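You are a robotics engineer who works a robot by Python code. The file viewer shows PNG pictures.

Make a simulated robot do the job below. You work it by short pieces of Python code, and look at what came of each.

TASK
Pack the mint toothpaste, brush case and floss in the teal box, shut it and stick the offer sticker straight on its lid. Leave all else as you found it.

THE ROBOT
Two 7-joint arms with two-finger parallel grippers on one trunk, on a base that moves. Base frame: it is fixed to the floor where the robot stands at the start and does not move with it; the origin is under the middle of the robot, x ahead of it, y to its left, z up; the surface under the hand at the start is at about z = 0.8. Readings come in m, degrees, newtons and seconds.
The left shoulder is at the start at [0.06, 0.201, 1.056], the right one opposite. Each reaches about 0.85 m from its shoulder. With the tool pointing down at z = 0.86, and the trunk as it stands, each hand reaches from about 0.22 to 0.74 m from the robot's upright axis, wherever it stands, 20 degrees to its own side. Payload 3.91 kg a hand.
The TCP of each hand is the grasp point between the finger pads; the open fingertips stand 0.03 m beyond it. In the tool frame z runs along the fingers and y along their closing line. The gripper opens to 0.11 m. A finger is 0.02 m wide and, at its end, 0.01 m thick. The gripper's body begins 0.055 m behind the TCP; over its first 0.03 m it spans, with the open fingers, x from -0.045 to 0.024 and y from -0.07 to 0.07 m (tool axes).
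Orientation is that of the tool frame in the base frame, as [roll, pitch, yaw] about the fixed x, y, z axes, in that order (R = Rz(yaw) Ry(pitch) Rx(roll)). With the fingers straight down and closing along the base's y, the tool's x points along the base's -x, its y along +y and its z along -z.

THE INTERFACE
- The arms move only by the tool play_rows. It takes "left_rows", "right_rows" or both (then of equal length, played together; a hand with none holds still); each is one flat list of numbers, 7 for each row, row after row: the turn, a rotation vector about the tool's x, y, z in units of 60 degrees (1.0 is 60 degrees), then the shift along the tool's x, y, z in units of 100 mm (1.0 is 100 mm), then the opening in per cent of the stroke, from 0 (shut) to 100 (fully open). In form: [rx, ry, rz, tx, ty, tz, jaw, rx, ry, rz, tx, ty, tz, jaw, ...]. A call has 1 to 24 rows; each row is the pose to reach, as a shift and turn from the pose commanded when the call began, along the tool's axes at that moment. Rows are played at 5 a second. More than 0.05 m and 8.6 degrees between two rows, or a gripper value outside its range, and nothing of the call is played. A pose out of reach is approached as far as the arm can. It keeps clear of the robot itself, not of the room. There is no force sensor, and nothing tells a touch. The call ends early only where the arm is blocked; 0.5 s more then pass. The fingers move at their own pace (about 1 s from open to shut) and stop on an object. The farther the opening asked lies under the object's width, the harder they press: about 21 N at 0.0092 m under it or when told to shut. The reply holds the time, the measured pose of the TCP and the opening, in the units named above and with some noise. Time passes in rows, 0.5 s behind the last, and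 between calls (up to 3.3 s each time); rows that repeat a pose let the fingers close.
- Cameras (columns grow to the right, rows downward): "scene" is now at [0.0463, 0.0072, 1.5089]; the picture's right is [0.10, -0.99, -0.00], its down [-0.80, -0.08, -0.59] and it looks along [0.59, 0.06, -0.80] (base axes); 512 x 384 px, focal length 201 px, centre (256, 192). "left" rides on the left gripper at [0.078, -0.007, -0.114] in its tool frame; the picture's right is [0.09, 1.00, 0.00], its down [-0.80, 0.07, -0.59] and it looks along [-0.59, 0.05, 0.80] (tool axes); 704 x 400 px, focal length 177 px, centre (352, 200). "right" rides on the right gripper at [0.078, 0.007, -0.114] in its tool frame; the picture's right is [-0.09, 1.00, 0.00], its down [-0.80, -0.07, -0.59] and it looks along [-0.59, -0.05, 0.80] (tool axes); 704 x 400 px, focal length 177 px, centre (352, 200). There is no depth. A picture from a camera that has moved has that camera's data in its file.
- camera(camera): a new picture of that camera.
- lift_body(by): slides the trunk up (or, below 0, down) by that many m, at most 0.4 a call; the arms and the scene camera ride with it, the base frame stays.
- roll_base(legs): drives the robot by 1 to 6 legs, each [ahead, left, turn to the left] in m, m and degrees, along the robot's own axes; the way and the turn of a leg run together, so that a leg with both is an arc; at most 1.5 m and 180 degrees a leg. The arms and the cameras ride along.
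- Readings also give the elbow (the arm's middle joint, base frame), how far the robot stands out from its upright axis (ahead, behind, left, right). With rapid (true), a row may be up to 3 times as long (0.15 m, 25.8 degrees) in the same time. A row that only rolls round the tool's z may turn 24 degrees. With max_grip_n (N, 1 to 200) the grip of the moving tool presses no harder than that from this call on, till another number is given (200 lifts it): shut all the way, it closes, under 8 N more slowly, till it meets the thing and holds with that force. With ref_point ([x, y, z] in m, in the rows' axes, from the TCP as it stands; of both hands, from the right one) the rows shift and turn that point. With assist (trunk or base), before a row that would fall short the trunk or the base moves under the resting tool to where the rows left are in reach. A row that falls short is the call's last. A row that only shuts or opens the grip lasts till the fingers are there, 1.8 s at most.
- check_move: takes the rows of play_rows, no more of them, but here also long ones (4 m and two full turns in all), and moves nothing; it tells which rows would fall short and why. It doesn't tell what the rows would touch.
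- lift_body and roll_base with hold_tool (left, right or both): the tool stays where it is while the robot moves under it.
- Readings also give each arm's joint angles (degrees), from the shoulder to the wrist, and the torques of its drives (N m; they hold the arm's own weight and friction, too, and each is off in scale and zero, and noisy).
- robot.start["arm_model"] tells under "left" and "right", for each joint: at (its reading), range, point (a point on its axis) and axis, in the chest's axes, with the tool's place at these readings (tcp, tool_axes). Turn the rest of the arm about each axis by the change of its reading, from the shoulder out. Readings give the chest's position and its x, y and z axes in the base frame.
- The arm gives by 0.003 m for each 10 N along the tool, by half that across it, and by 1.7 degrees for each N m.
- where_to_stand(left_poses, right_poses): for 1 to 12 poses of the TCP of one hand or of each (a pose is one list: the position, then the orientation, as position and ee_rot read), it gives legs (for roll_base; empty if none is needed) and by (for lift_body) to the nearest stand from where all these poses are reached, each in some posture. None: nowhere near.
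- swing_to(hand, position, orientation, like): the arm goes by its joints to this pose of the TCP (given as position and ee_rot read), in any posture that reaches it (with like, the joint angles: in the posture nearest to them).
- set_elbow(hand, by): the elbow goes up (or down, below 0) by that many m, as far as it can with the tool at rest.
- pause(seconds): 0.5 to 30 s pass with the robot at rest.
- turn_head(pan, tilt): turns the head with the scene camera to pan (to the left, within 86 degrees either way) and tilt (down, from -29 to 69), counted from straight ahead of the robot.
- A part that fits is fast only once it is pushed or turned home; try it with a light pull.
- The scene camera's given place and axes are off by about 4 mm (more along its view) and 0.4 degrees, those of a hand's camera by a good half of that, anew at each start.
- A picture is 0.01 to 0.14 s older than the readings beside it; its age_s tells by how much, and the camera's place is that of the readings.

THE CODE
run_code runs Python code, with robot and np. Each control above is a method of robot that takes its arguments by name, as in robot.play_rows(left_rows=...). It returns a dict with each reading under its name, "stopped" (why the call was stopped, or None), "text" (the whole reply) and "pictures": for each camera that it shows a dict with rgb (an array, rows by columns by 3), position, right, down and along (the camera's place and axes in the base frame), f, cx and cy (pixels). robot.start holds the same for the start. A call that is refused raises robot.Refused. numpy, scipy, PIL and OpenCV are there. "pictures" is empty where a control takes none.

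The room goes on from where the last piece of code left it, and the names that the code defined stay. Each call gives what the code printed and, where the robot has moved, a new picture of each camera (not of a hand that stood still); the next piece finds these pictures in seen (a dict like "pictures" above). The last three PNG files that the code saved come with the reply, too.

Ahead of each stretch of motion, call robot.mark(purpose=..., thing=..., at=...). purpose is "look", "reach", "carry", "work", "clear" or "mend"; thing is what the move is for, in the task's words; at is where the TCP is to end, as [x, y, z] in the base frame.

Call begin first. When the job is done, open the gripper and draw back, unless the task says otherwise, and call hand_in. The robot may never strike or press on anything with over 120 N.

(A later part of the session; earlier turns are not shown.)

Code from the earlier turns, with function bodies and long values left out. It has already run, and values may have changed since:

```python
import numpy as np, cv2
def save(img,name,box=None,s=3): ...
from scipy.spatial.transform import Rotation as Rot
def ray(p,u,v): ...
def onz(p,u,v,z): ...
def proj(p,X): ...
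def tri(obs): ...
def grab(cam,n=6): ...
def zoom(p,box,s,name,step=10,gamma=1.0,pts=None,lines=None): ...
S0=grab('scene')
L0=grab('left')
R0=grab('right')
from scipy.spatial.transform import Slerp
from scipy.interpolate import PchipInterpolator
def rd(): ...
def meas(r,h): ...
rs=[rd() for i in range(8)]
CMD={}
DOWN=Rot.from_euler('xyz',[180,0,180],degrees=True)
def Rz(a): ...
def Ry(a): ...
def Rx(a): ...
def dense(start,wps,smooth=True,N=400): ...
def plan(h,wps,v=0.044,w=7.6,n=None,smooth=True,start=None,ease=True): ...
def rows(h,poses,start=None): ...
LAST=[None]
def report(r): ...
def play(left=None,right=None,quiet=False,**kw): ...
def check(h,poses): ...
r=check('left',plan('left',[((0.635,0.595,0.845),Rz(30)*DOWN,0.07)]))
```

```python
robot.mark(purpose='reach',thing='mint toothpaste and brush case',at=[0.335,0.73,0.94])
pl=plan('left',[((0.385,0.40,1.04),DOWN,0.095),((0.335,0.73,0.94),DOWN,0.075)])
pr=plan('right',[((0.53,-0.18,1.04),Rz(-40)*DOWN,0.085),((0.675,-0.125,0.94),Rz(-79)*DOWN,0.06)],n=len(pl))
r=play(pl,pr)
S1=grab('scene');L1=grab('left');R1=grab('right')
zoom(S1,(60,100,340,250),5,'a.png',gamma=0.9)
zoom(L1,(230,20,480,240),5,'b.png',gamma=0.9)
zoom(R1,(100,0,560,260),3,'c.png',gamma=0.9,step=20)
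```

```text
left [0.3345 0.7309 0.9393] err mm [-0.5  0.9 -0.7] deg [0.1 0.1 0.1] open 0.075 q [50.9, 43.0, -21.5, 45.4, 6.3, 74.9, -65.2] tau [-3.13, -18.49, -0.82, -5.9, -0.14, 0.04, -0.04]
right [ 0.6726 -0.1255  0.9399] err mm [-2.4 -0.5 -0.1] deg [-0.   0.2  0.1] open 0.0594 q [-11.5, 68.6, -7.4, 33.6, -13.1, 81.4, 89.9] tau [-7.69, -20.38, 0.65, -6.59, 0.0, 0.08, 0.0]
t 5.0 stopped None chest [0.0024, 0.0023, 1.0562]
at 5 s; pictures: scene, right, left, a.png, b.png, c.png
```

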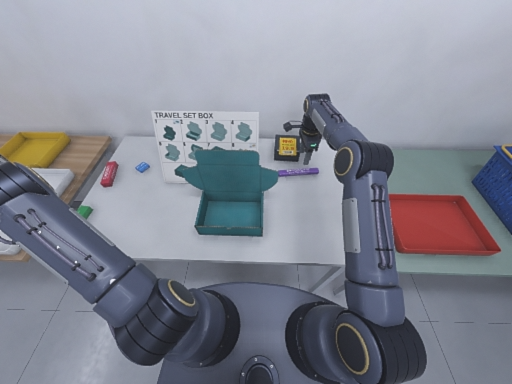

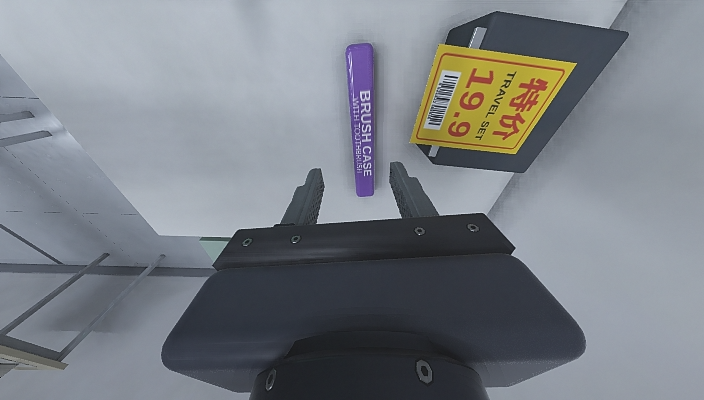

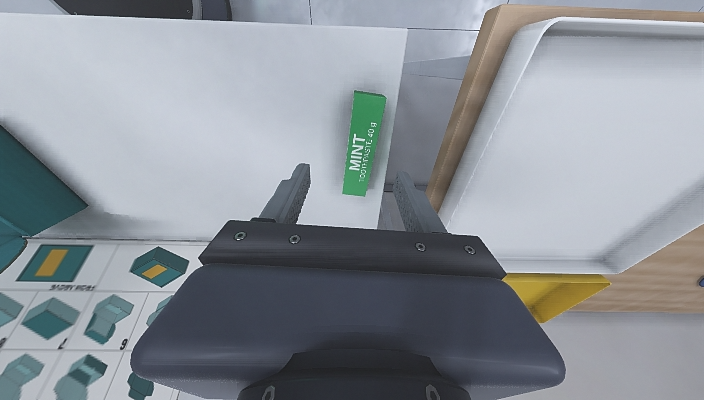

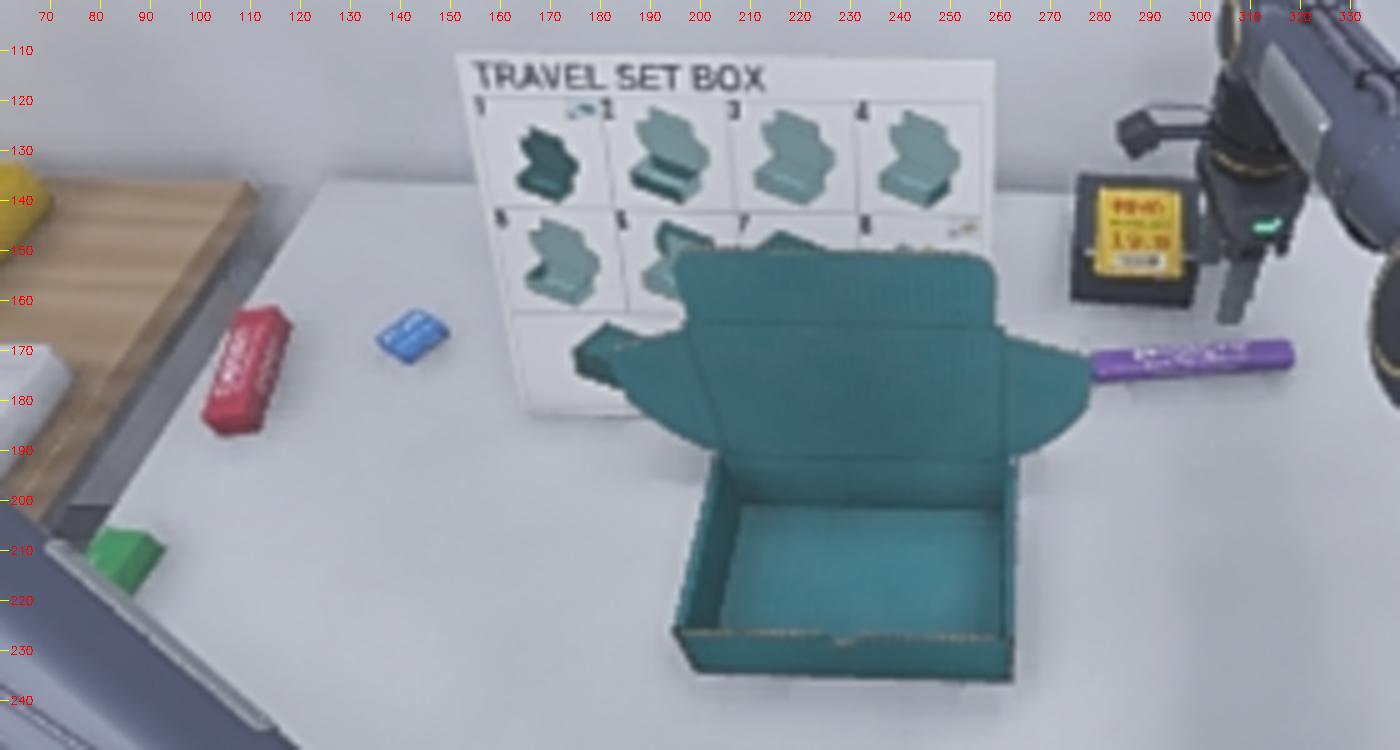

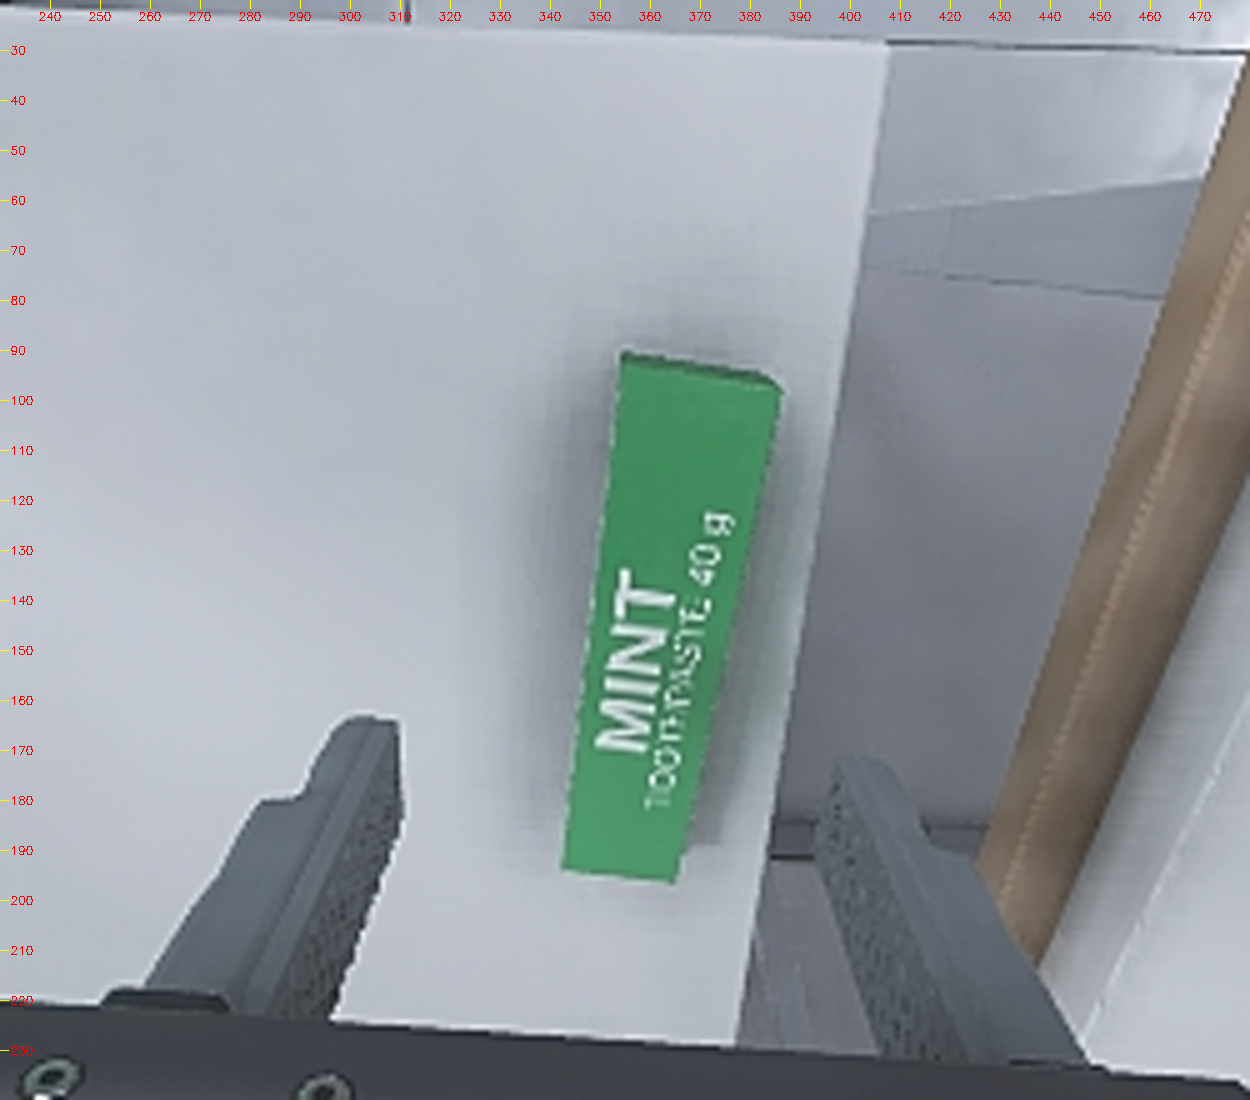

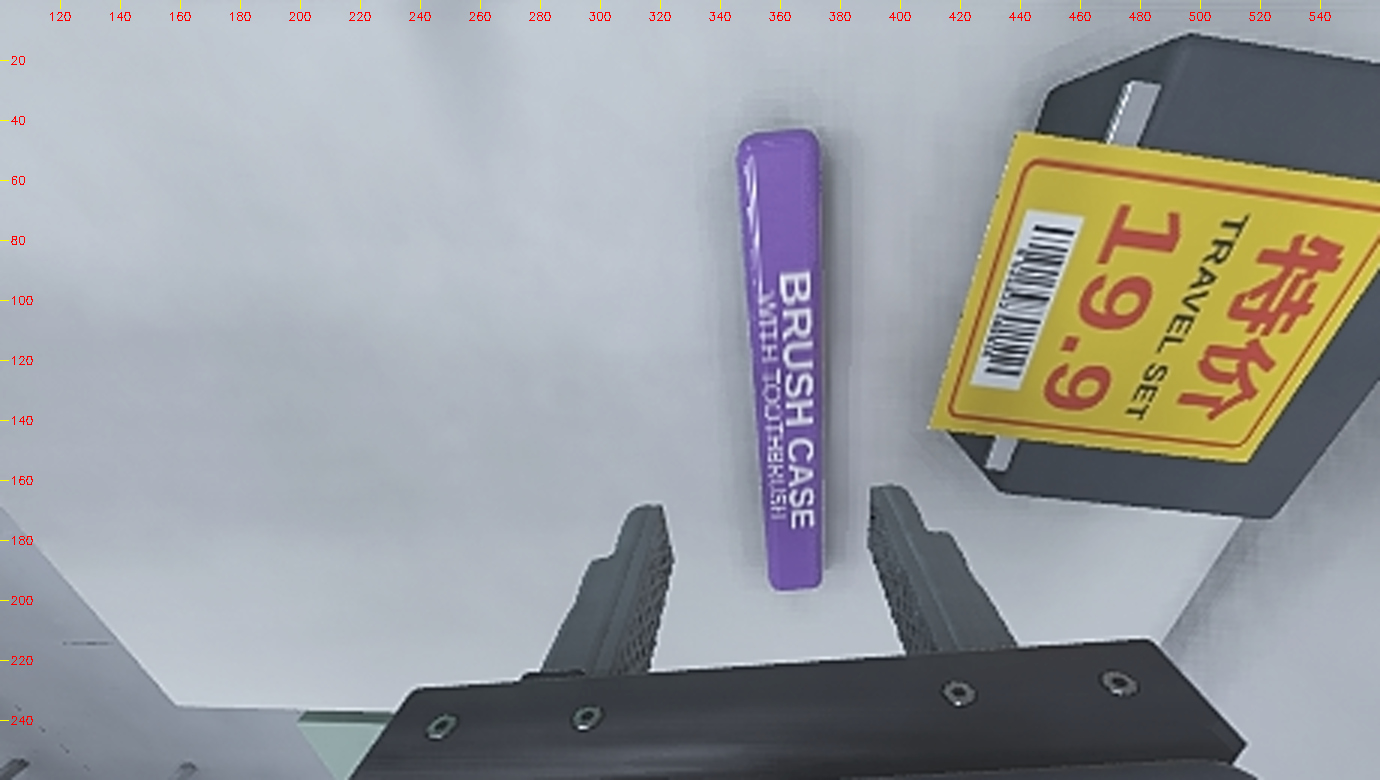

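```python
zoom(R1,(390,0,650,190),5,'a.png',gamma=0.8)
# rectify the instruction sheet from the left camera
im=L1['rgb'][200:400,0:220][::-1,::-1]
save(im,'b.png',None,5)
zoom(S1,(145,105,290,200),9,'c.png',gamma=0.9)
print('green',tri([(L1,342.4,193.7),(L0,659,145.5),(S1,88.5,206.3)]),tri([(L1,365.2,196.5),(L0,675.5,148),(S1,81,205.7)]))
for z in (0.835,0.84):
    g=np.array([onz(L1,u,v,z) for u,v in [(342.4,193.7),(365.2,196.5),(386.7,98),(354,93)]]);print(z,g,g.mean(0))
print('green near bottom',onz(L1,354.3,90.3,0.81),onz(L1,382.5,94.3,0.81))
for z in (0.82,0.83):
    g=np.array([onz(R1,u,v,z) for u,v in [(345.5,45),(373,43),(374,195.5),(356.5,196.5)]]);print(z,g,g.mean(0))
print('brush ends',tri([(R1,359.5,44),(S1,277.5,173)]),tri([(R1,365,196),(S1,318.5,170.3)]))
```

```text
green (array([0.4114, 0.723 , 0.8291]), [[-0.9, -0.2], [-3.5, -0.7], [-1.4, -0.6]]) (array([0.4128, 0.7579, 0.8289]), [[-1.4, -0.8], [-4.6, -1.1], [-1.9, -1.0]])
0.835 [[0.4076 0.7244 0.835 ]
 [0.4098 0.7593 0.835 ]
 [0.2781 0.7652 0.835 ]
 [0.2766 0.7295 0.835 ]] [0.343  0.7446 0.835 ]
0.84 [[0.4042 0.7245 0.84  ]
 [0.4063 0.7585 0.84  ]
 [0.2776 0.7643 0.84  ]
 [0.2761 0.7294 0.84  ]] [0.341  0.7442 0.84  ]
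green near bottom [0.2761 0.7302 0.81  ] [0.2773 0.764  0.81  ]
0.82 [[ 0.6549 -0.0284  0.82  ]
 [ 0.6818 -0.024   0.82  ]
 [ 0.7157 -0.206   0.82  ]
 [ 0.6879 -0.211   0.82  ]] [ 0.6851 -0.1174  0.82  ]
0.83 [[ 0.6553 -0.0291  0.83  ]
 [ 0.6811 -0.025   0.83  ]
 [ 0.7135 -0.1992  0.83  ]
 [ 0.6869 -0.204   0.83  ]] [ 0.6842 -0.1143  0.83  ]
brush ends (array([ 0.6685, -0.0267,  0.8229]), [[-0.1, 0.3], [-0.0, -0.0]]) (array([ 0.7027, -0.2114,  0.8214]), [[0.5, 2.0], [-0.6, 0.4]])
at 5 s; pictures: a.png, b.png, c.png
```

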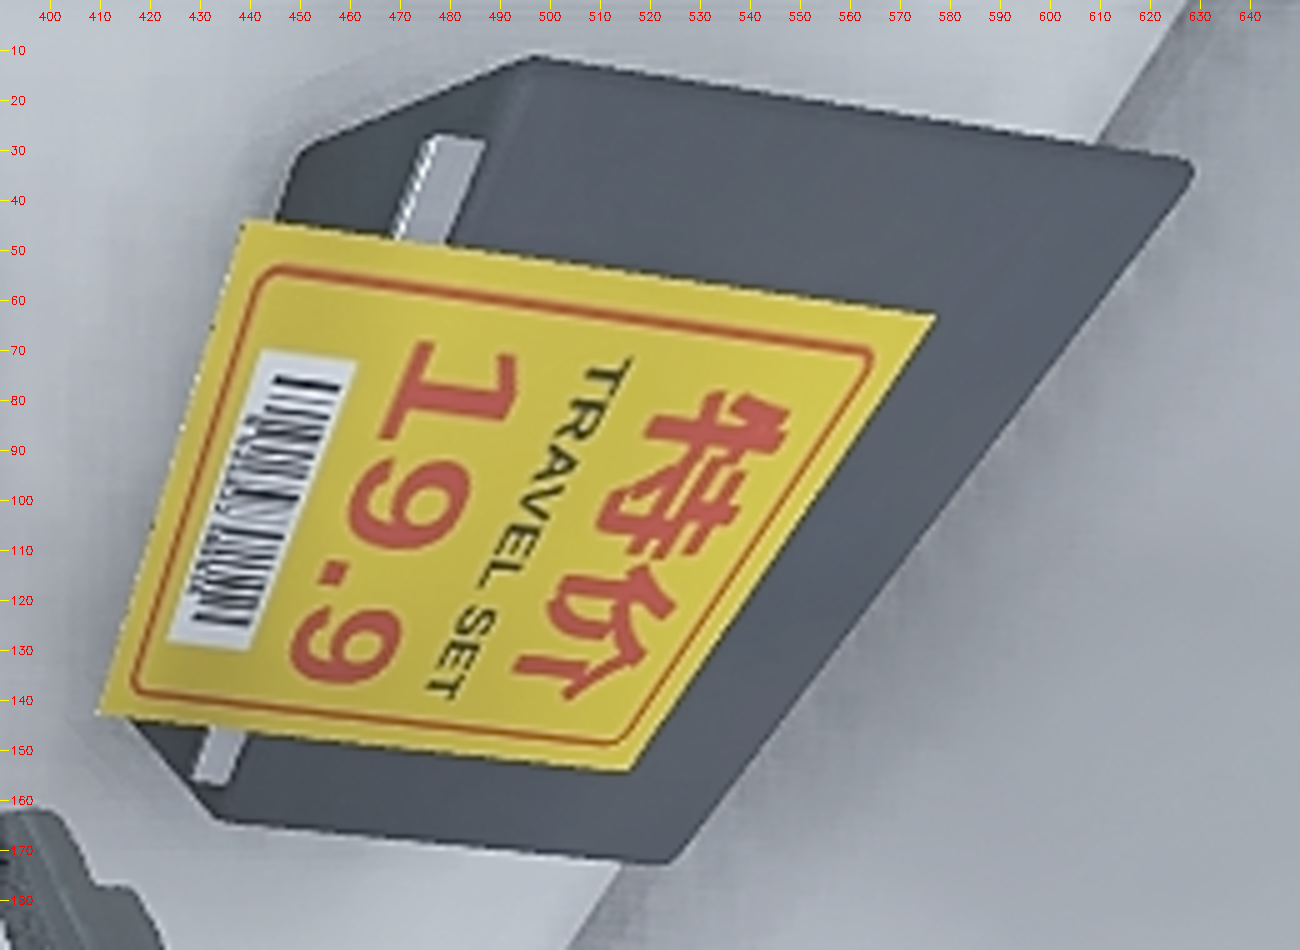

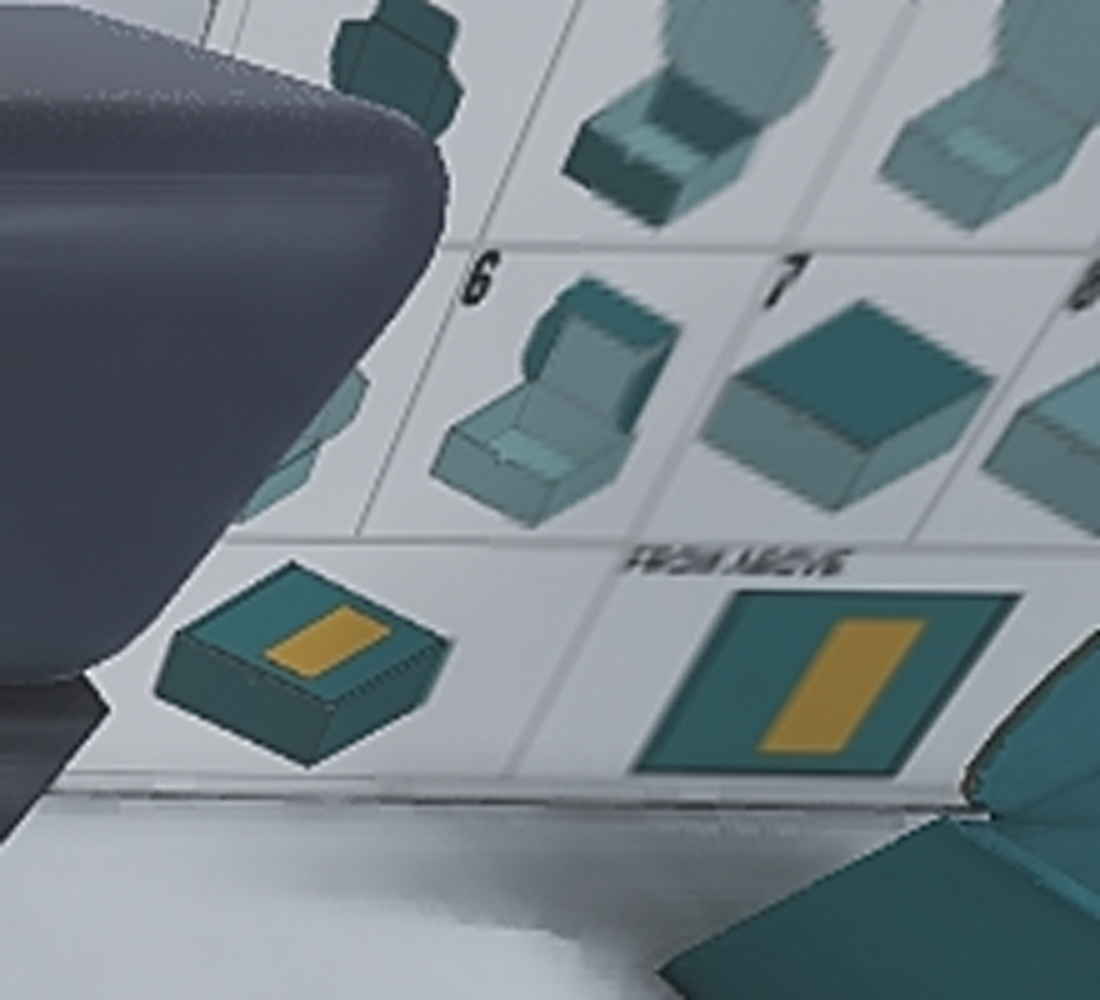

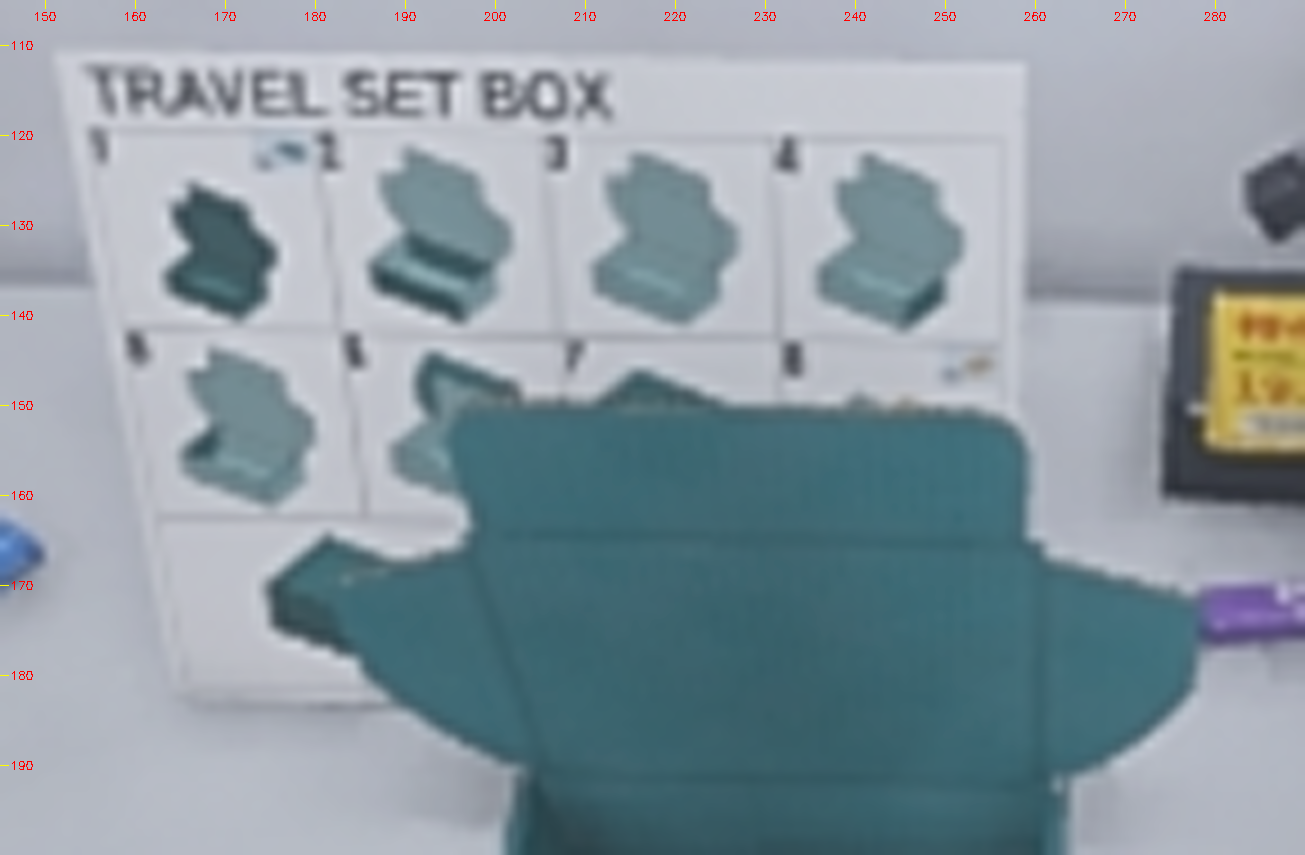

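```python
from scipy.optimize import least_squares
for p,c in ((S0,'scene'),(S1,'scene'),(L0,'left'),(L1,'left'),(R0,'right'),(R1,'right')): p['cam']=c
_grab=grab
def grab(cam,n=6):
    p=_grab(cam,n);p['cam']=cam;return p
DEL={c:np.zeros(6) for c in ('scene','left','right')}
def fix(p,d=None):
    d=DEL[p['cam']] if d is None else d
    M=np.stack([p['right'],p['down'],p['along']],1)
    M2=M@Rot.from_rotvec(d[3:]).as_matrix()
    q=dict(p);q['position']=p['position']+M@d[:3];q['right'],q['down'],q['along']=M2.T
    return q
OBS=dict(
 FTL=[(S0,194.3,226),(L0,448.8,76.3),(R0,696,51.3)],
 FTR=[(S0,262.6,227.8),(L0,269,70.2),(R0,503,82.5)],
 BTR=[(S0,262.8,192),(L0,290,174.5),(R0,476.5,177)],
 FBR=[(S0,262,236),(R0,476,81)],
 iBL=[(S0,208,201),(L0,406.5,160.5),(R0,571.5,145.5)],
 g1=[(L1,342.4,193.7),(L0,659,145.5),(S1,88.5,206.3)],
 g2=[(L1,365.2,196.5),(L0,675.5,148),(S1,81,205.7)],
 gb=[(S0,93.3,210),(L0,641,140.5)],
 rb=[(S0,112,186.5),(L0,581.5,191)],
 rb2=[(S0,118.5,165.5),(L0,555.5,229)],
 tc=[(S0,373,266),(R0,247,57)],
 BBL=[(L1,88,206),(S1,205.3,200.3)],
 s1=[(R1,438.5,43.7),(S1,278.6,155.3)],
 s2=[(R1,409.3,142.7),(S1,296.3,156)],
 s3=[(R1,516,154.3),(S1,296.3,138)],
 s4=[(R1,577.3,63),(S1,279.3,137.3)],
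 db=[(R1,450,29.5),(S1,274,160.5)],
 b1=[(R1,359.5,44),(S1,277.5,173)],
 b2=[(R1,365,196),(S1,318.5,170.3)],
)
del OBS['BBL']
ONT=['FBR','gb','rb','rb2','tc','db']
def BA(verbose=True):
    names=list(OBS);cams=['scene','left','right']
    X0=np.r_[np.zeros(18),0.81,np.concatenate([tri(OBS[n])[0] for n in names])]
    def f(x):
        D={c:x[6*i:6*i+6] for i,c in enumerate(cams)};res=[]
        for c in cams:
            k=1 if c=='scene' else 0.6
            res+=list(D[c]/(k*np.r_[0.003,0.003,0.005,[np.radians(0.35)]*3]))
        for i,n in enumerate(names):
            X=x[19+3*i:22+3*i]
            for p,u,v in OBS[n]: res+=list((proj(fix(p,D[p['cam']]),X)-[u,v])/0.5)
            if n in ONT: res.append((X[2]-x[18])/0.001)
        return np.array(res)
    s=least_squares(f,X0,loss='soft_l1',x_scale=0.01);x=s.x
    for i,c in enumerate(cams): DEL[c]=x[6*i:6*i+6];print(c,DEL[c][:3]*1000,np.degrees(DEL[c][3:]))
    print('table',x[18])
    PT={n:x[19+3*i:22+3*i] for i,n in enumerate(names)}
    if verbose:
        for n in names: print(n,PT[n],[np.round(proj(fix(p),PT[n])-[u,v],1).tolist() for p,u,v in OBS[n]])
    return PT
PT=BA()
def T(obs): return tri([(fix(p),u,v) for p,u,v in obs])
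def Z(p,u,v,z): return onz(fix(p),u,v,z)
print('sheet',Z(S1,164.5,183,0.81),Z(L1,22,238,0.81),Z(L1,200,241.5,0.81),Z(L0,485,197,0.81))
H=cv2.getPerspectiveTransform(np.float32([[740,592],[1022,595],[897,776],[635,772]]),np.float32([[0,0],[1,0],[1,1],[0,1]]))
print(cv2.perspectiveTransform(np.float32([[[845,620],[928,620],[840,752],[757,751]]]),H))
# finger tips as the hand cameras see them
for p,h,o,uv in ((L1,'left',0.075,[(309.5,164),(397.5,171.5)]),(R1,'right',0.06,[(320.5,168.3),(390,162)])):
    pp,R=meas(LAST[0],h)
    for sgn,(u,v) in zip((-1,1),uv):
        o_,d=ray(fix(p),u,v);o_=R.inv().apply(o_-pp);d=R.inv().apply(d)
        print(h,o_+d*(0.03-o_[2])/d[2])
```

```text
scene [-2.0463  0.8354 -0.3007] [-0.2395 -0.2208  0.5246]
left [-1.443  -1.1744  0.6545] [ 0.0527 -0.078  -0.1611]
right [ 0.0813  0.5648 -2.8098] [ 0.0069 -0.0076  0.1392]
table 0.802276952861729
FTL [0.3411 0.2593 0.8766] [[-0.3, 0.0], [-0.2, 0.2], [0.0, -0.1]]
FTR [0.355  0.0219 0.8753] [[-0.1, 0.5], [-0.0, -0.2], [0.1, 0.5]]
BTR [0.5078 0.0319 0.8778] [[0.1, -0.0], [0.0, 0.0], [0.0, -0.1]]
FBR [0.3562 0.0243 0.8026] [[-0.4, 0.6], [-0.1, 0.1]]
iBL [0.4911 0.2602 0.8085] [[-0.1, 0.1], [-0.1, 0.0], [0.0, 0.0]]
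g1 [0.4098 0.7227 0.8298] [[0.1, 0.0], [0.1, -0.0], [0.4, 0.1]]
g2 [0.4113 0.7578 0.8304] [[-0.0, -0.1], [-0.1, -0.1], [-0.3, -0.4]]
gb [0.4091 0.7234 0.8024] [[-0.1, 0.0], [-0.1, -0.0]]
rb [0.5337 0.7086 0.8022] [[0.2, 0.0], [0.1, 0.0]]
rb2 [0.6612 0.745  0.8022] [[0.1, -0.2], [0.0, -0.1]]
tc [ 0.2881 -0.3636  0.802 ] [[0.1, -1.1], [-0.0, -0.2]]
s1 [ 0.7322 -0.0217  0.864 ] [[-0.0, 0.0], [-0.0, -0.0]]
s2 [ 0.7311 -0.1021  0.8675] [[-0.0, -0.0], [0.1, -0.0]]
s3 [ 0.8455 -0.1004  0.8746] [[0.0, 0.1], [-0.5, 0.3]]
s4 [ 0.8465 -0.0226  0.8726] [[0.0, -0.0], [0.3, 0.3]]
db [ 0.7615 -0.0023  0.8022] [[-0.0, 0.0], [-0.3, -0.3]]
b1 [ 0.6691 -0.0241  0.8131] [[0.0, -0.0], [0.3, 0.1]]
b2 [ 0.7025 -0.2122  0.8152] [[-0.0, -0.1], [0.3, -0.2]]
sheet [0.5679 0.4769 0.81  ] [0.5901 0.0811 0.81  ] [0.5691 0.4363 0.81  ] [0.5668 0.4765 0.81  ]
[[[0.4337 0.1393]
  [0.7286 0.1344]
  [0.726  0.8653]
  [0.413  0.8665]]]
left [ 0.0086 -0.0387  0.03  ]
left [0.0082 0.0401 0.03  ]
right [ 0.0108 -0.0281  0.03  ]
right [0.0112 0.0345 0.03  ]
at 5 s; pictures: none, as the robot has not moved
```

```python
zoom(R0,(270,145,450,200),7,'a.png',gamma=0.8)
zoom(L1,(0,110,110,290),7,'b.png',gamma=0.6)
zoom(S1,(170,140,290,245),11,'c.png',gamma=0.7,step=5)
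```

```text
at 5 s; pictures: a.png, b.png, c.png
```

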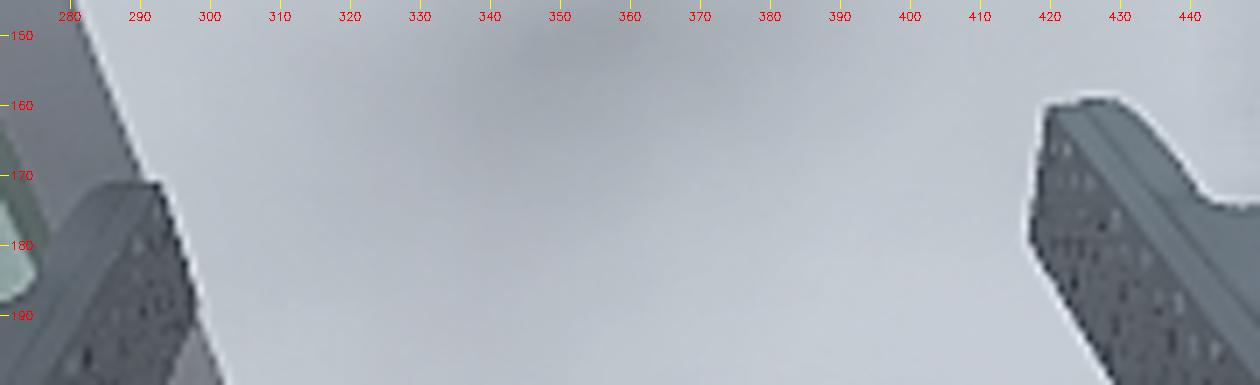

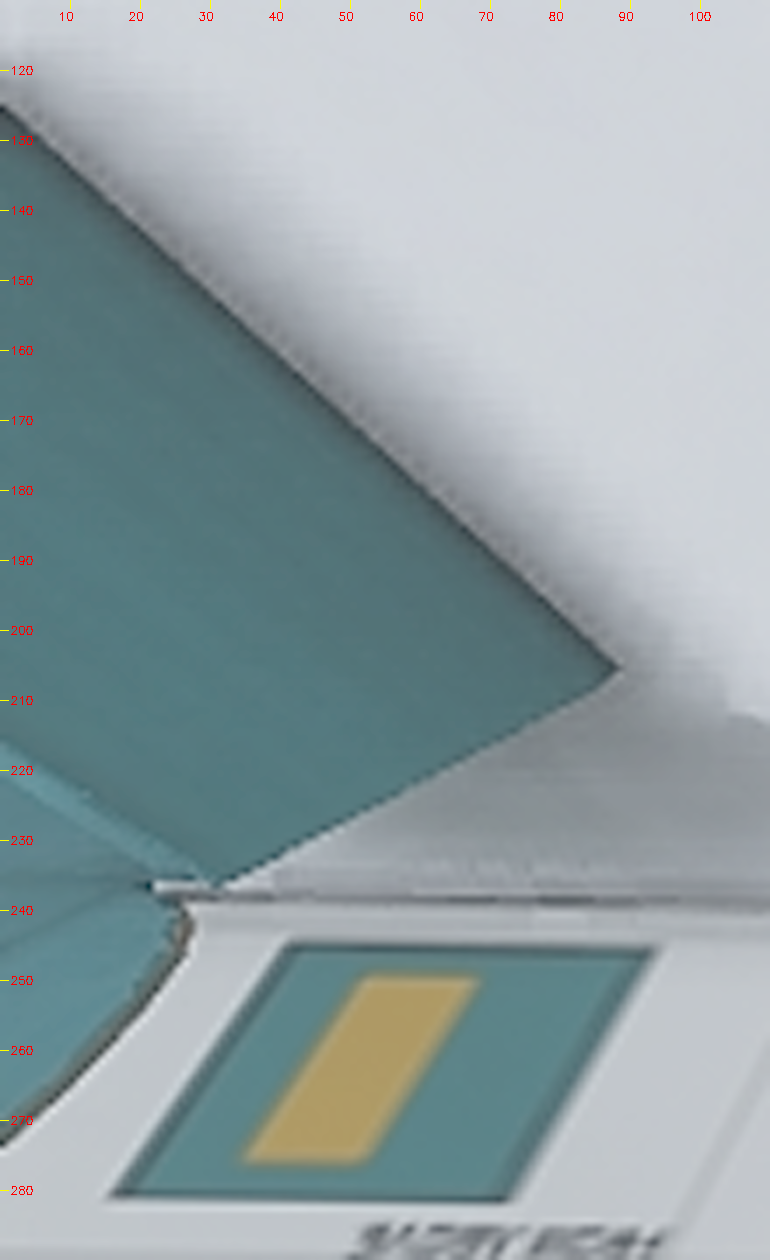

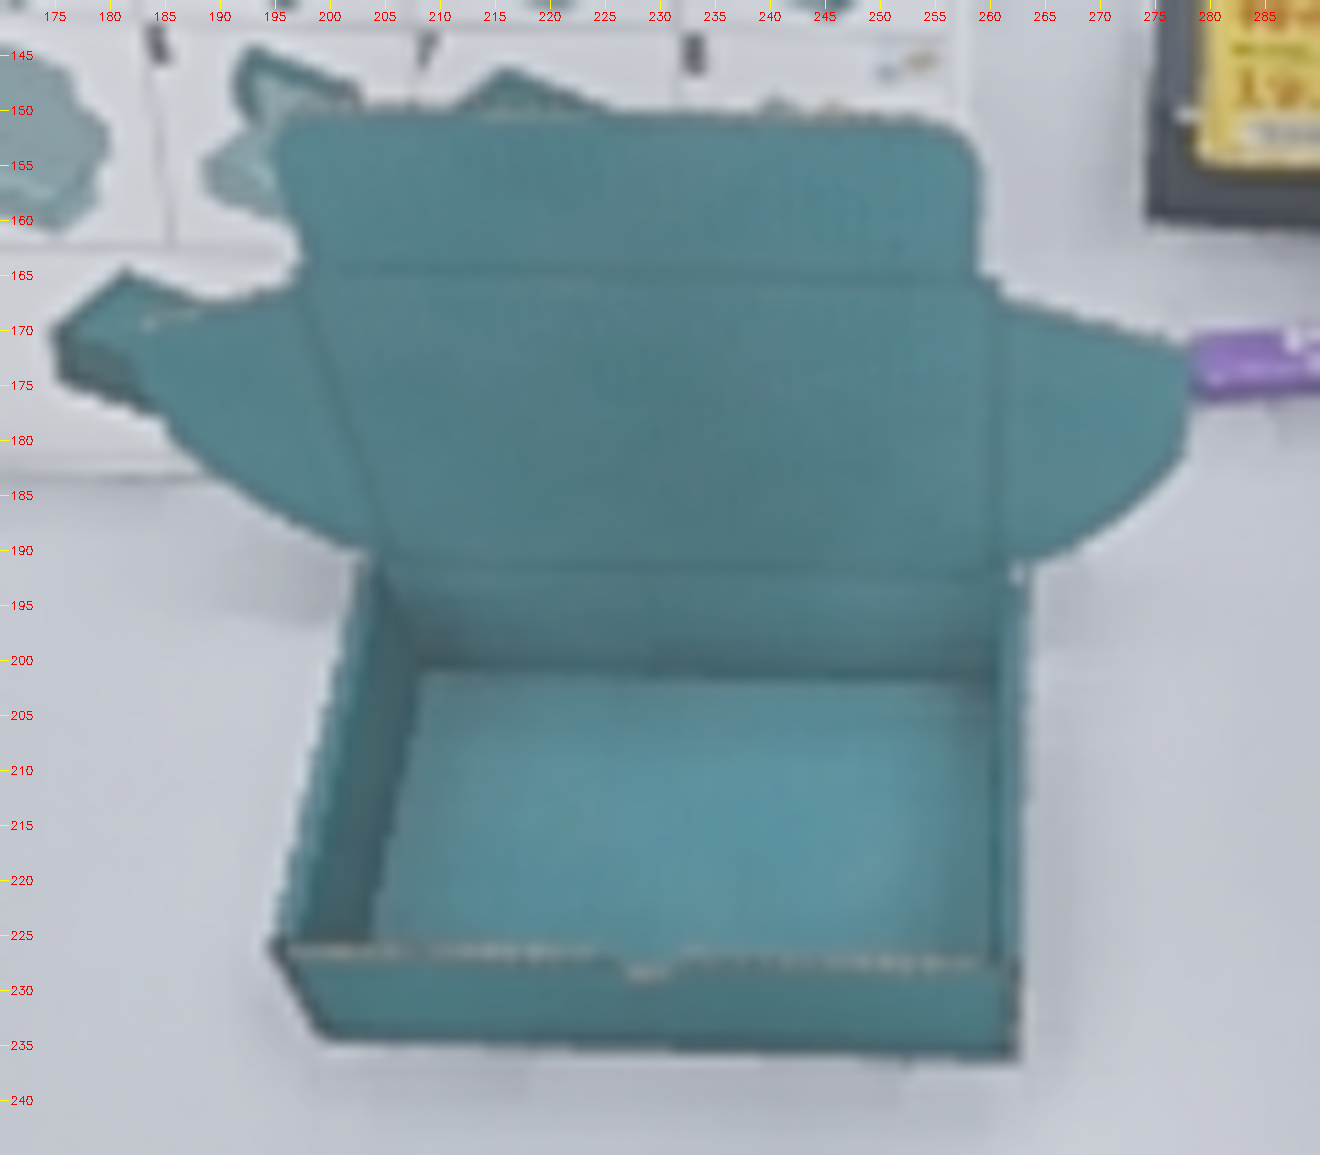

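```python
# nominal camera-in-tool poses
CT={}
for p,h in ((L1,'left'),(R1,'right')):
    pp,R=meas(LAST[0],h)
    CT[h]=dict(cam=h,position=R.inv().apply(p['position']-pp),right=R.inv().apply(p['right']),down=R.inv().apply(p['down']),along=R.inv().apply(p['along']),f=p['f'],cx=p['cx'],cy=p['cy'])
    print(h,CT[h])
TIPS=[('left',0.075,-1,309.5,164),('left',0.075,1,397.5,171.5),('left',0.11,-1,287.5,162.5),('left',0.11,1,417,173),
      ('right',0.06,-1,320.5,168.3),('right',0.06,1,390,162),('right',0.11,-1,292.7,171.2),('right',0.11,1,419.4,160)]
# box model: cx,cy,yaw,half depth,half width,height
def boxpt(b,zt,su,sv,sz):
    return np.array([b[0],b[1],zt])+Rz(np.degrees(b[2])).apply([su*b[3],sv*b[4],sz*b[5]])
BOXOBS=[((-1,1,1),OBS.pop('FTL')),((-1,-1,1),OBS.pop('FTR')),((1,-1,1),OBS.pop('BTR')),((-1,-1,0),OBS.pop('FBR')),
        ((1,1,0),[(L1,88.7,205.3)]),((1,1,1),[(L1,31,237),(R0,613,160)]),((1,-1,0),[(R0,458.5,162)]),((-1,1,0),[(S1,199.3,234.5)])]
ONT=['gb','rb','rb2','tc','db']
def BA(verbose=True):
    global BOX,ZT,TIP
    names=list(OBS);cams=['scene','left','right']
    X0=np.r_[np.zeros(18),0.803,0.4245,0.145,0.06,0.0766,0.119,0.074,0.01,0.001,0.03,np.concatenate([tri(OBS[n])[0] for n in names])]
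    def f(x):
        D={c:x[6*i:6*i+6] for i,c in enumerate(cams)};res=[]
        for c in cams:
            k=1 if c=='scene' else 0.6
            res+=list(D[c]/(k*np.r_[0.003,0.003,0.005,[np.radians(0.35)]*3]))
        for s,obs in BOXOBS:
            for p,u,v in obs: res+=list((proj(fix(p,D[p['cam']]),boxpt(x[19:25],x[18],*s))-[u,v])/0.7)
        for h,o,sg,u,v in TIPS: res+=list((proj(fix(CT[h],D[h]),[x[25],sg*(o/2+x[26]),x[27]])-[u,v])/0.6)
        res+=[(x[25]-0.01)/0.001,(x[27]-0.03)/0.002,x[26]/0.002]
        for i,n in enumerate(names):
            X=x[28+3*i:31+3*i]
            for p,u,v in OBS[n]: res+=list((proj(fix(p,D[p['cam']]),X)-[u,v])/0.5)
            if n in ONT: res.append((X[2]-x[18])/0.001)
        return np.array(res)
    s=least_squares(f,X0,loss='soft_l1',x_scale=0.01);x=s.x
    for i,c in enumerate(cams): DEL[c]=x[6*i:6*i+6];print(c,DEL[c][:3]*1000,np.degrees(DEL[c][3:]))
    BOX=x[19:25];ZT=x[18];TIP=x[25:28]
    print('table',ZT,'box',BOX,np.degrees(BOX[2]),'tip',TIP,'cost',s.cost)
    PT={n:x[28+3*i:31+3*i] for i,n in enumerate(names)}
    if verbose:
        for s_,obs in BOXOBS: print(s_,[np.round(proj(fix(p),boxpt(BOX,ZT,*s_))-[u,v],1).tolist() for p,u,v in obs])
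        print([np.round(proj(fix(CT[h]),[TIP[0],sg*(o/2+TIP[1]),TIP[2]])-[u,v],1).tolist() for h,o,sg,u,v in TIPS])
        for n in names: print(n,PT[n],[np.round(proj(fix(p),PT[n])-[u,v],1).tolist() for p,u,v in OBS[n]])
    return PT
PT=BA()
def B(u,v,z): return np.array([BOX[0],BOX[1],0])+Rz(np.degrees(BOX[2])).apply([u,v,z])
def toB(X): return Rz(-np.degrees(BOX[2])).apply(np.array(X)-[BOX[0],BOX[1],0])
def onu(p,u_,v_,u):
    o,d=ray(fix(p),u_,v_);o=toB(o);d=Rz(-np.degrees(BOX[2])).apply(d);return o+d*(u-o[0])/d[0]
print('lidR',toB(T([(S1,259,165.7),(R0,557,233)])[0]),'wingL',toB(T([(S1,181.5,169.5),(L0,485.3,224)])[0]),toB(T([(S1,185.5,179),(L0,464,199)])[0]))
for n,(u,v) in dict(hingeL=(204.5,191.3),hingeR=(260,192.3),topL=(197.5,164.3),topR=(260.5,165.7),flapmid=(228,150.3),wRt=(278.2,171.5),wRb=(277.5,181),wRc=(270,188),wLt=(181.5,169.5),wLb=(185.5,179)).items(): print(n,onu(S1,u,v,0.075))
```

```text
left {'cam': 'left', 'position': array([ 0.0787, -0.0056, -0.1153]), 'right': array([ 0.0859,  0.9963, -0.0009]), 'down': array([-0.7996,  0.0683, -0.5967]), 'along': array([-0.5944,  0.0519,  0.8026]), 'f': 177.3, 'cx': 352.0, 'cy': 200.0}
right {'cam': 'right', 'position': array([ 0.0794,  0.0068, -0.1138]), 'right': array([-0.0887,  0.9961,  0.0014]), 'down': array([-0.8001, -0.0704, -0.5958]), 'along': array([-0.5933, -0.054 ,  0.8032]), 'f': 177.3, 'cx': 352.0, 'cy': 200.0}
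scene [-1.2788  0.0387 -0.2747] [-0.4227 -0.1654  0.524 ]
left [-1.8501 -3.2964  3.5991] [-0.0345 -0.0191 -0.1889]
right [-2.6535  1.8175 -0.3708] [ 0.292  -0.1001  0.0614]
table 0.7996681621788984 box [0.4262 0.1453 0.0605 0.0775 0.1195 0.0718] 3.4648089890141986 tip [0.0104 0.0009 0.029 ] cost 17.29426344384151
(-1, 1, 1) [[-0.4, 0.1], [-0.1, 0.3], [-0.2, -0.4]]
(-1, -1, 1) [[-0.3, 0.2], [-0.2, 0.2], [1.0, 0.5]]
(1, -1, 1) [[0.1, -0.1], [-0.0, 0.4], [-0.3, -0.0]]
(-1, -1, 0) [[-0.1, 0.5], [-0.1, -0.2]]
(1, 1, 0) [[0.2, 0.7]]
(1, 1, 1) [[-0.1, -0.7], [-0.0, -0.2]]
(1, -1, 0) [[-0.2, -0.3]]
(-1, 1, 0) [[-0.3, 0.4]]
[[-0.6, 0.1], [0.0, -0.2], [0.6, -0.1], [0.1, -0.1], [-0.3, 0.1], [0.0, 0.6], [0.1, -0.5], [-0.3, 0.2]]
iBL [0.4929 0.2611 0.802 ] [[-0.3, 0.1], [-0.2, 0.1], [0.0, -0.0]]
g1 [0.4099 0.7226 0.8267] [[0.1, -0.0], [0.1, 0.0], [0.5, 0.0]]
g2 [0.4113 0.7577 0.8274] [[-0.0, -0.1], [-0.0, -0.0], [-0.2, -0.4]]
gb [0.4091 0.7227 0.7997] [[-0.0, -0.0], [-0.0, -0.0]]
rb [0.5334 0.708  0.7996] [[0.2, -0.1], [0.1, 0.0]]
rb2 [0.6607 0.7444 0.7997] [[-0.1, -0.3], [-0.0, -0.2]]
tc [ 0.2882 -0.3678  0.7994] [[0.3, -1.3], [0.1, -0.2]]
s1 [ 0.7287 -0.0237  0.8643] [[0.0, -0.0], [0.0, 0.0]]
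s2 [ 0.7274 -0.1033  0.8681] [[-0.0, -0.0], [0.1, -0.0]]
s3 [ 0.8372 -0.1006  0.8781] [[0.0, 0.1], [-0.7, 0.4]]
s4 [ 0.8422 -0.0246  0.8724] [[0.0, -0.0], [0.3, 0.5]]
db [ 0.7588 -0.0036  0.7997] [[-0.0, 0.0], [-0.4, -0.1]]
b1 [ 0.666  -0.0258  0.8135] [[0.0, -0.0], [0.3, 0.1]]
b2 [ 0.6992 -0.2128  0.8148] [[-0.0, -0.1], [0.1, -0.1]]
lidR [ 0.078  -0.1022  1.0201] wingL [0.0708 0.1626 0.9989] [0.0728 0.1648 0.9443]
hingeL [0.075  0.1118 0.8704]
hingeR [ 0.075  -0.1068  0.8726]
topL [0.075  0.1025 1.0227]
topR [ 0.075  -0.107   1.0222]
flapmid [ 0.075  -0.007   1.0871]
wRt [ 0.075  -0.1675  0.9956]
wRb [ 0.075  -0.1692  0.9446]
wRc [ 0.075  -0.1443  0.9018]
wLt [0.075  0.1648 0.9953]
wLb [0.075  0.1658 0.9442]
at 5 s; pictures: none, as the robot has not moved
```

```python
g=np.array([Z(L1,u,v,0.827) for u,v in [(342.4,193.7),(365.2,196.5),(386.7,98),(354,93)]]);gc=g.mean(0)
d=(g[0]+g[1]-g[2]-g[3])/2;gy=np.degrees(np.arctan2(d[1],d[0]));print(g,gc,gy,np.linalg.norm(d))
b=np.array([Z(R1,u,v,0.815) for u,v in [(345.5,45),(373,43),(374,195.5),(356.5,196.5)]]);bc=b.mean(0)
d=(b[2]+b[3]-b[0]-b[1])/2;by=np.degrees(np.arctan2(d[1],d[0]));print(b,bc,by,np.linalg.norm(d))
robot.mark(purpose='reach',thing='mint toothpaste and brush case',at=[gc[0],gc[1],0.836])
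RL=Rz(gy)*DOWN;RR=Rz(by)*DOWN
pl=plan('left',[((gc[0],gc[1],0.88),RL,0.065),((gc[0],gc[1],0.836),RL,0.065)],v=0.025)
pr=plan('right',[((bc[0]+0.001,bc[1],0.88),RR,0.055),((bc[0]+0.001,bc[1],0.835),RR,0.055)],n=len(pl))
pl+=[[pl[-1][0],RL,0.065],[pl[-1][0],RL,0.027],[pl[-1][0],RL,0.027]]
pr+=[[pr[-1][0],RR,0.055],[pr[-1][0],RR,0.019],[pr[-1][0],RR,0.019]]
r=play(pl,pr)
L2=grab('left');R2=grab('right')
```

```text
[[0.4097 0.7225 0.827 ]
 [0.4118 0.7578 0.827 ]
 [0.2781 0.7635 0.827 ]
 [0.2767 0.7273 0.827 ]] [0.3441 0.7428 0.827 ] -2.2657464351944507 0.13343740546289842
[[ 0.6518 -0.0282  0.815 ]
 [ 0.6795 -0.0238  0.815 ]
 [ 0.7138 -0.2102  0.815 ]
 [ 0.6853 -0.2153  0.815 ]] [ 0.6826 -0.1194  0.815 ] -79.71767037044323 0.1898000757275708
left [0.3436 0.7435 0.836 ] err mm [-0.5  0.7  0. ] deg [-0.2 -0.2  0.3] open 0.035 q [54.7, 54.8, -19.2, 41.0, 7.6, 67.6, -67.5] tau [-3.33, -19.94, -0.79, -5.94, -0.12, 0.12, 0.02]
right [ 0.6818 -0.1185  0.8361] err mm [-1.8  0.9  1.1] deg [-0.2 -0.  -0.2] open 0.0291 q [-8.7, 78.8, -8.1, 31.7, -12.7, 72.4, 91.0] tau [-6.82, -20.28, 0.37, -5.7, -0.12, -0.08, 0.02]
t 8.0 stopped None chest [0.0023, 0.0026, 1.0562]
at 8 s; pictures: scene, right, left
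```

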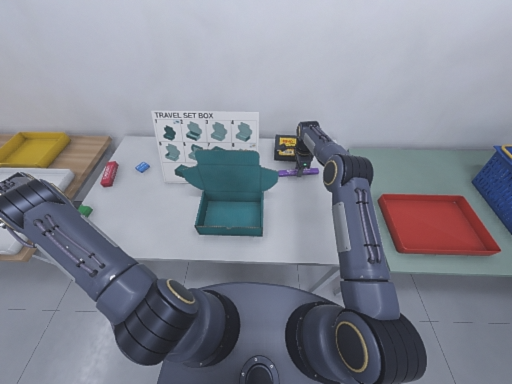

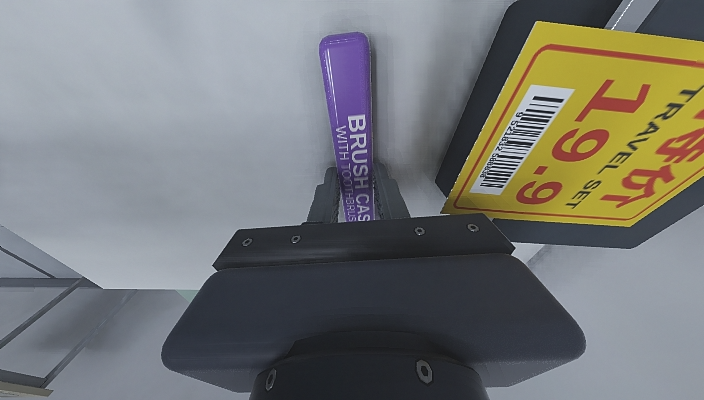

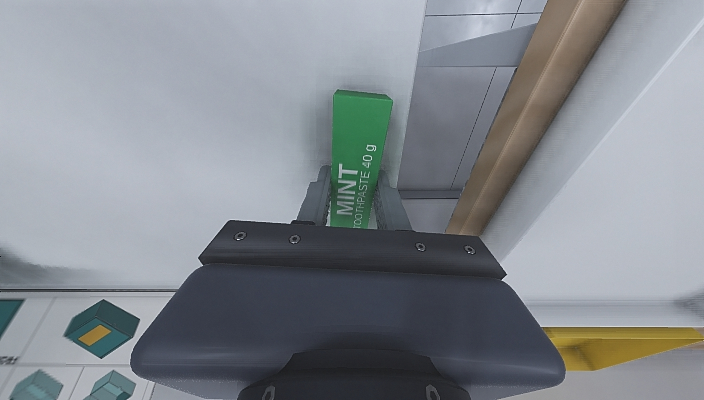

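```python
CMD['right'][0]=CMD['right'][0]+[-0.002,0.0003,0.0005]; CMD['left'][0]=CMD['left'][0]+[-0.0005,0.0008,0]
for n,o in dict(
 floss_near=[(S0,141.7,173),(L0,520.5,215)],
 floss_right=[(S0,150,166.5),(L0,503,226)],
 floss_far=[(S0,143.5,162),(L0,514,234.7)],
 floss_left=[(S0,135.3,168),(L0,531.5,224.3)],
).items(): print(n,*T(o))
zoom(R2,(420,0,704,260),4,'a.png',gamma=0.8)
zoom(L0,(495,205,540,245),20,'b.png',gamma=0.9,step=5)
print('sticker',T([(R1,438.5,43.7),(R2,508,21)]),T([(R1,409.3,142.7),(R2,441,211)]))
```

```text
floss_near [0.6176 0.6052 0.8042] [[0.0, 0.2], [0.0, 0.3]]
floss_right [0.6609 0.5832 0.8042] [[-0.0, 0.2], [-0.0, 0.4]]
floss_far [0.6771 0.6164 0.8172] [[0.0, -0.1], [0.0, -0.1]]
floss_left [0.6356 0.6383 0.8169] [[-0.0, 0.0], [-0.0, 0.1]]
sticker (array([ 0.7323, -0.0221,  0.8537]), [[0.0, -0.5], [-0.2, 1.1]]) (array([ 0.7256, -0.1001,  0.8763]), [[1.2, -0.6], [-2.4, 0.8]])
at 8 s; pictures: a.png, b.png
```

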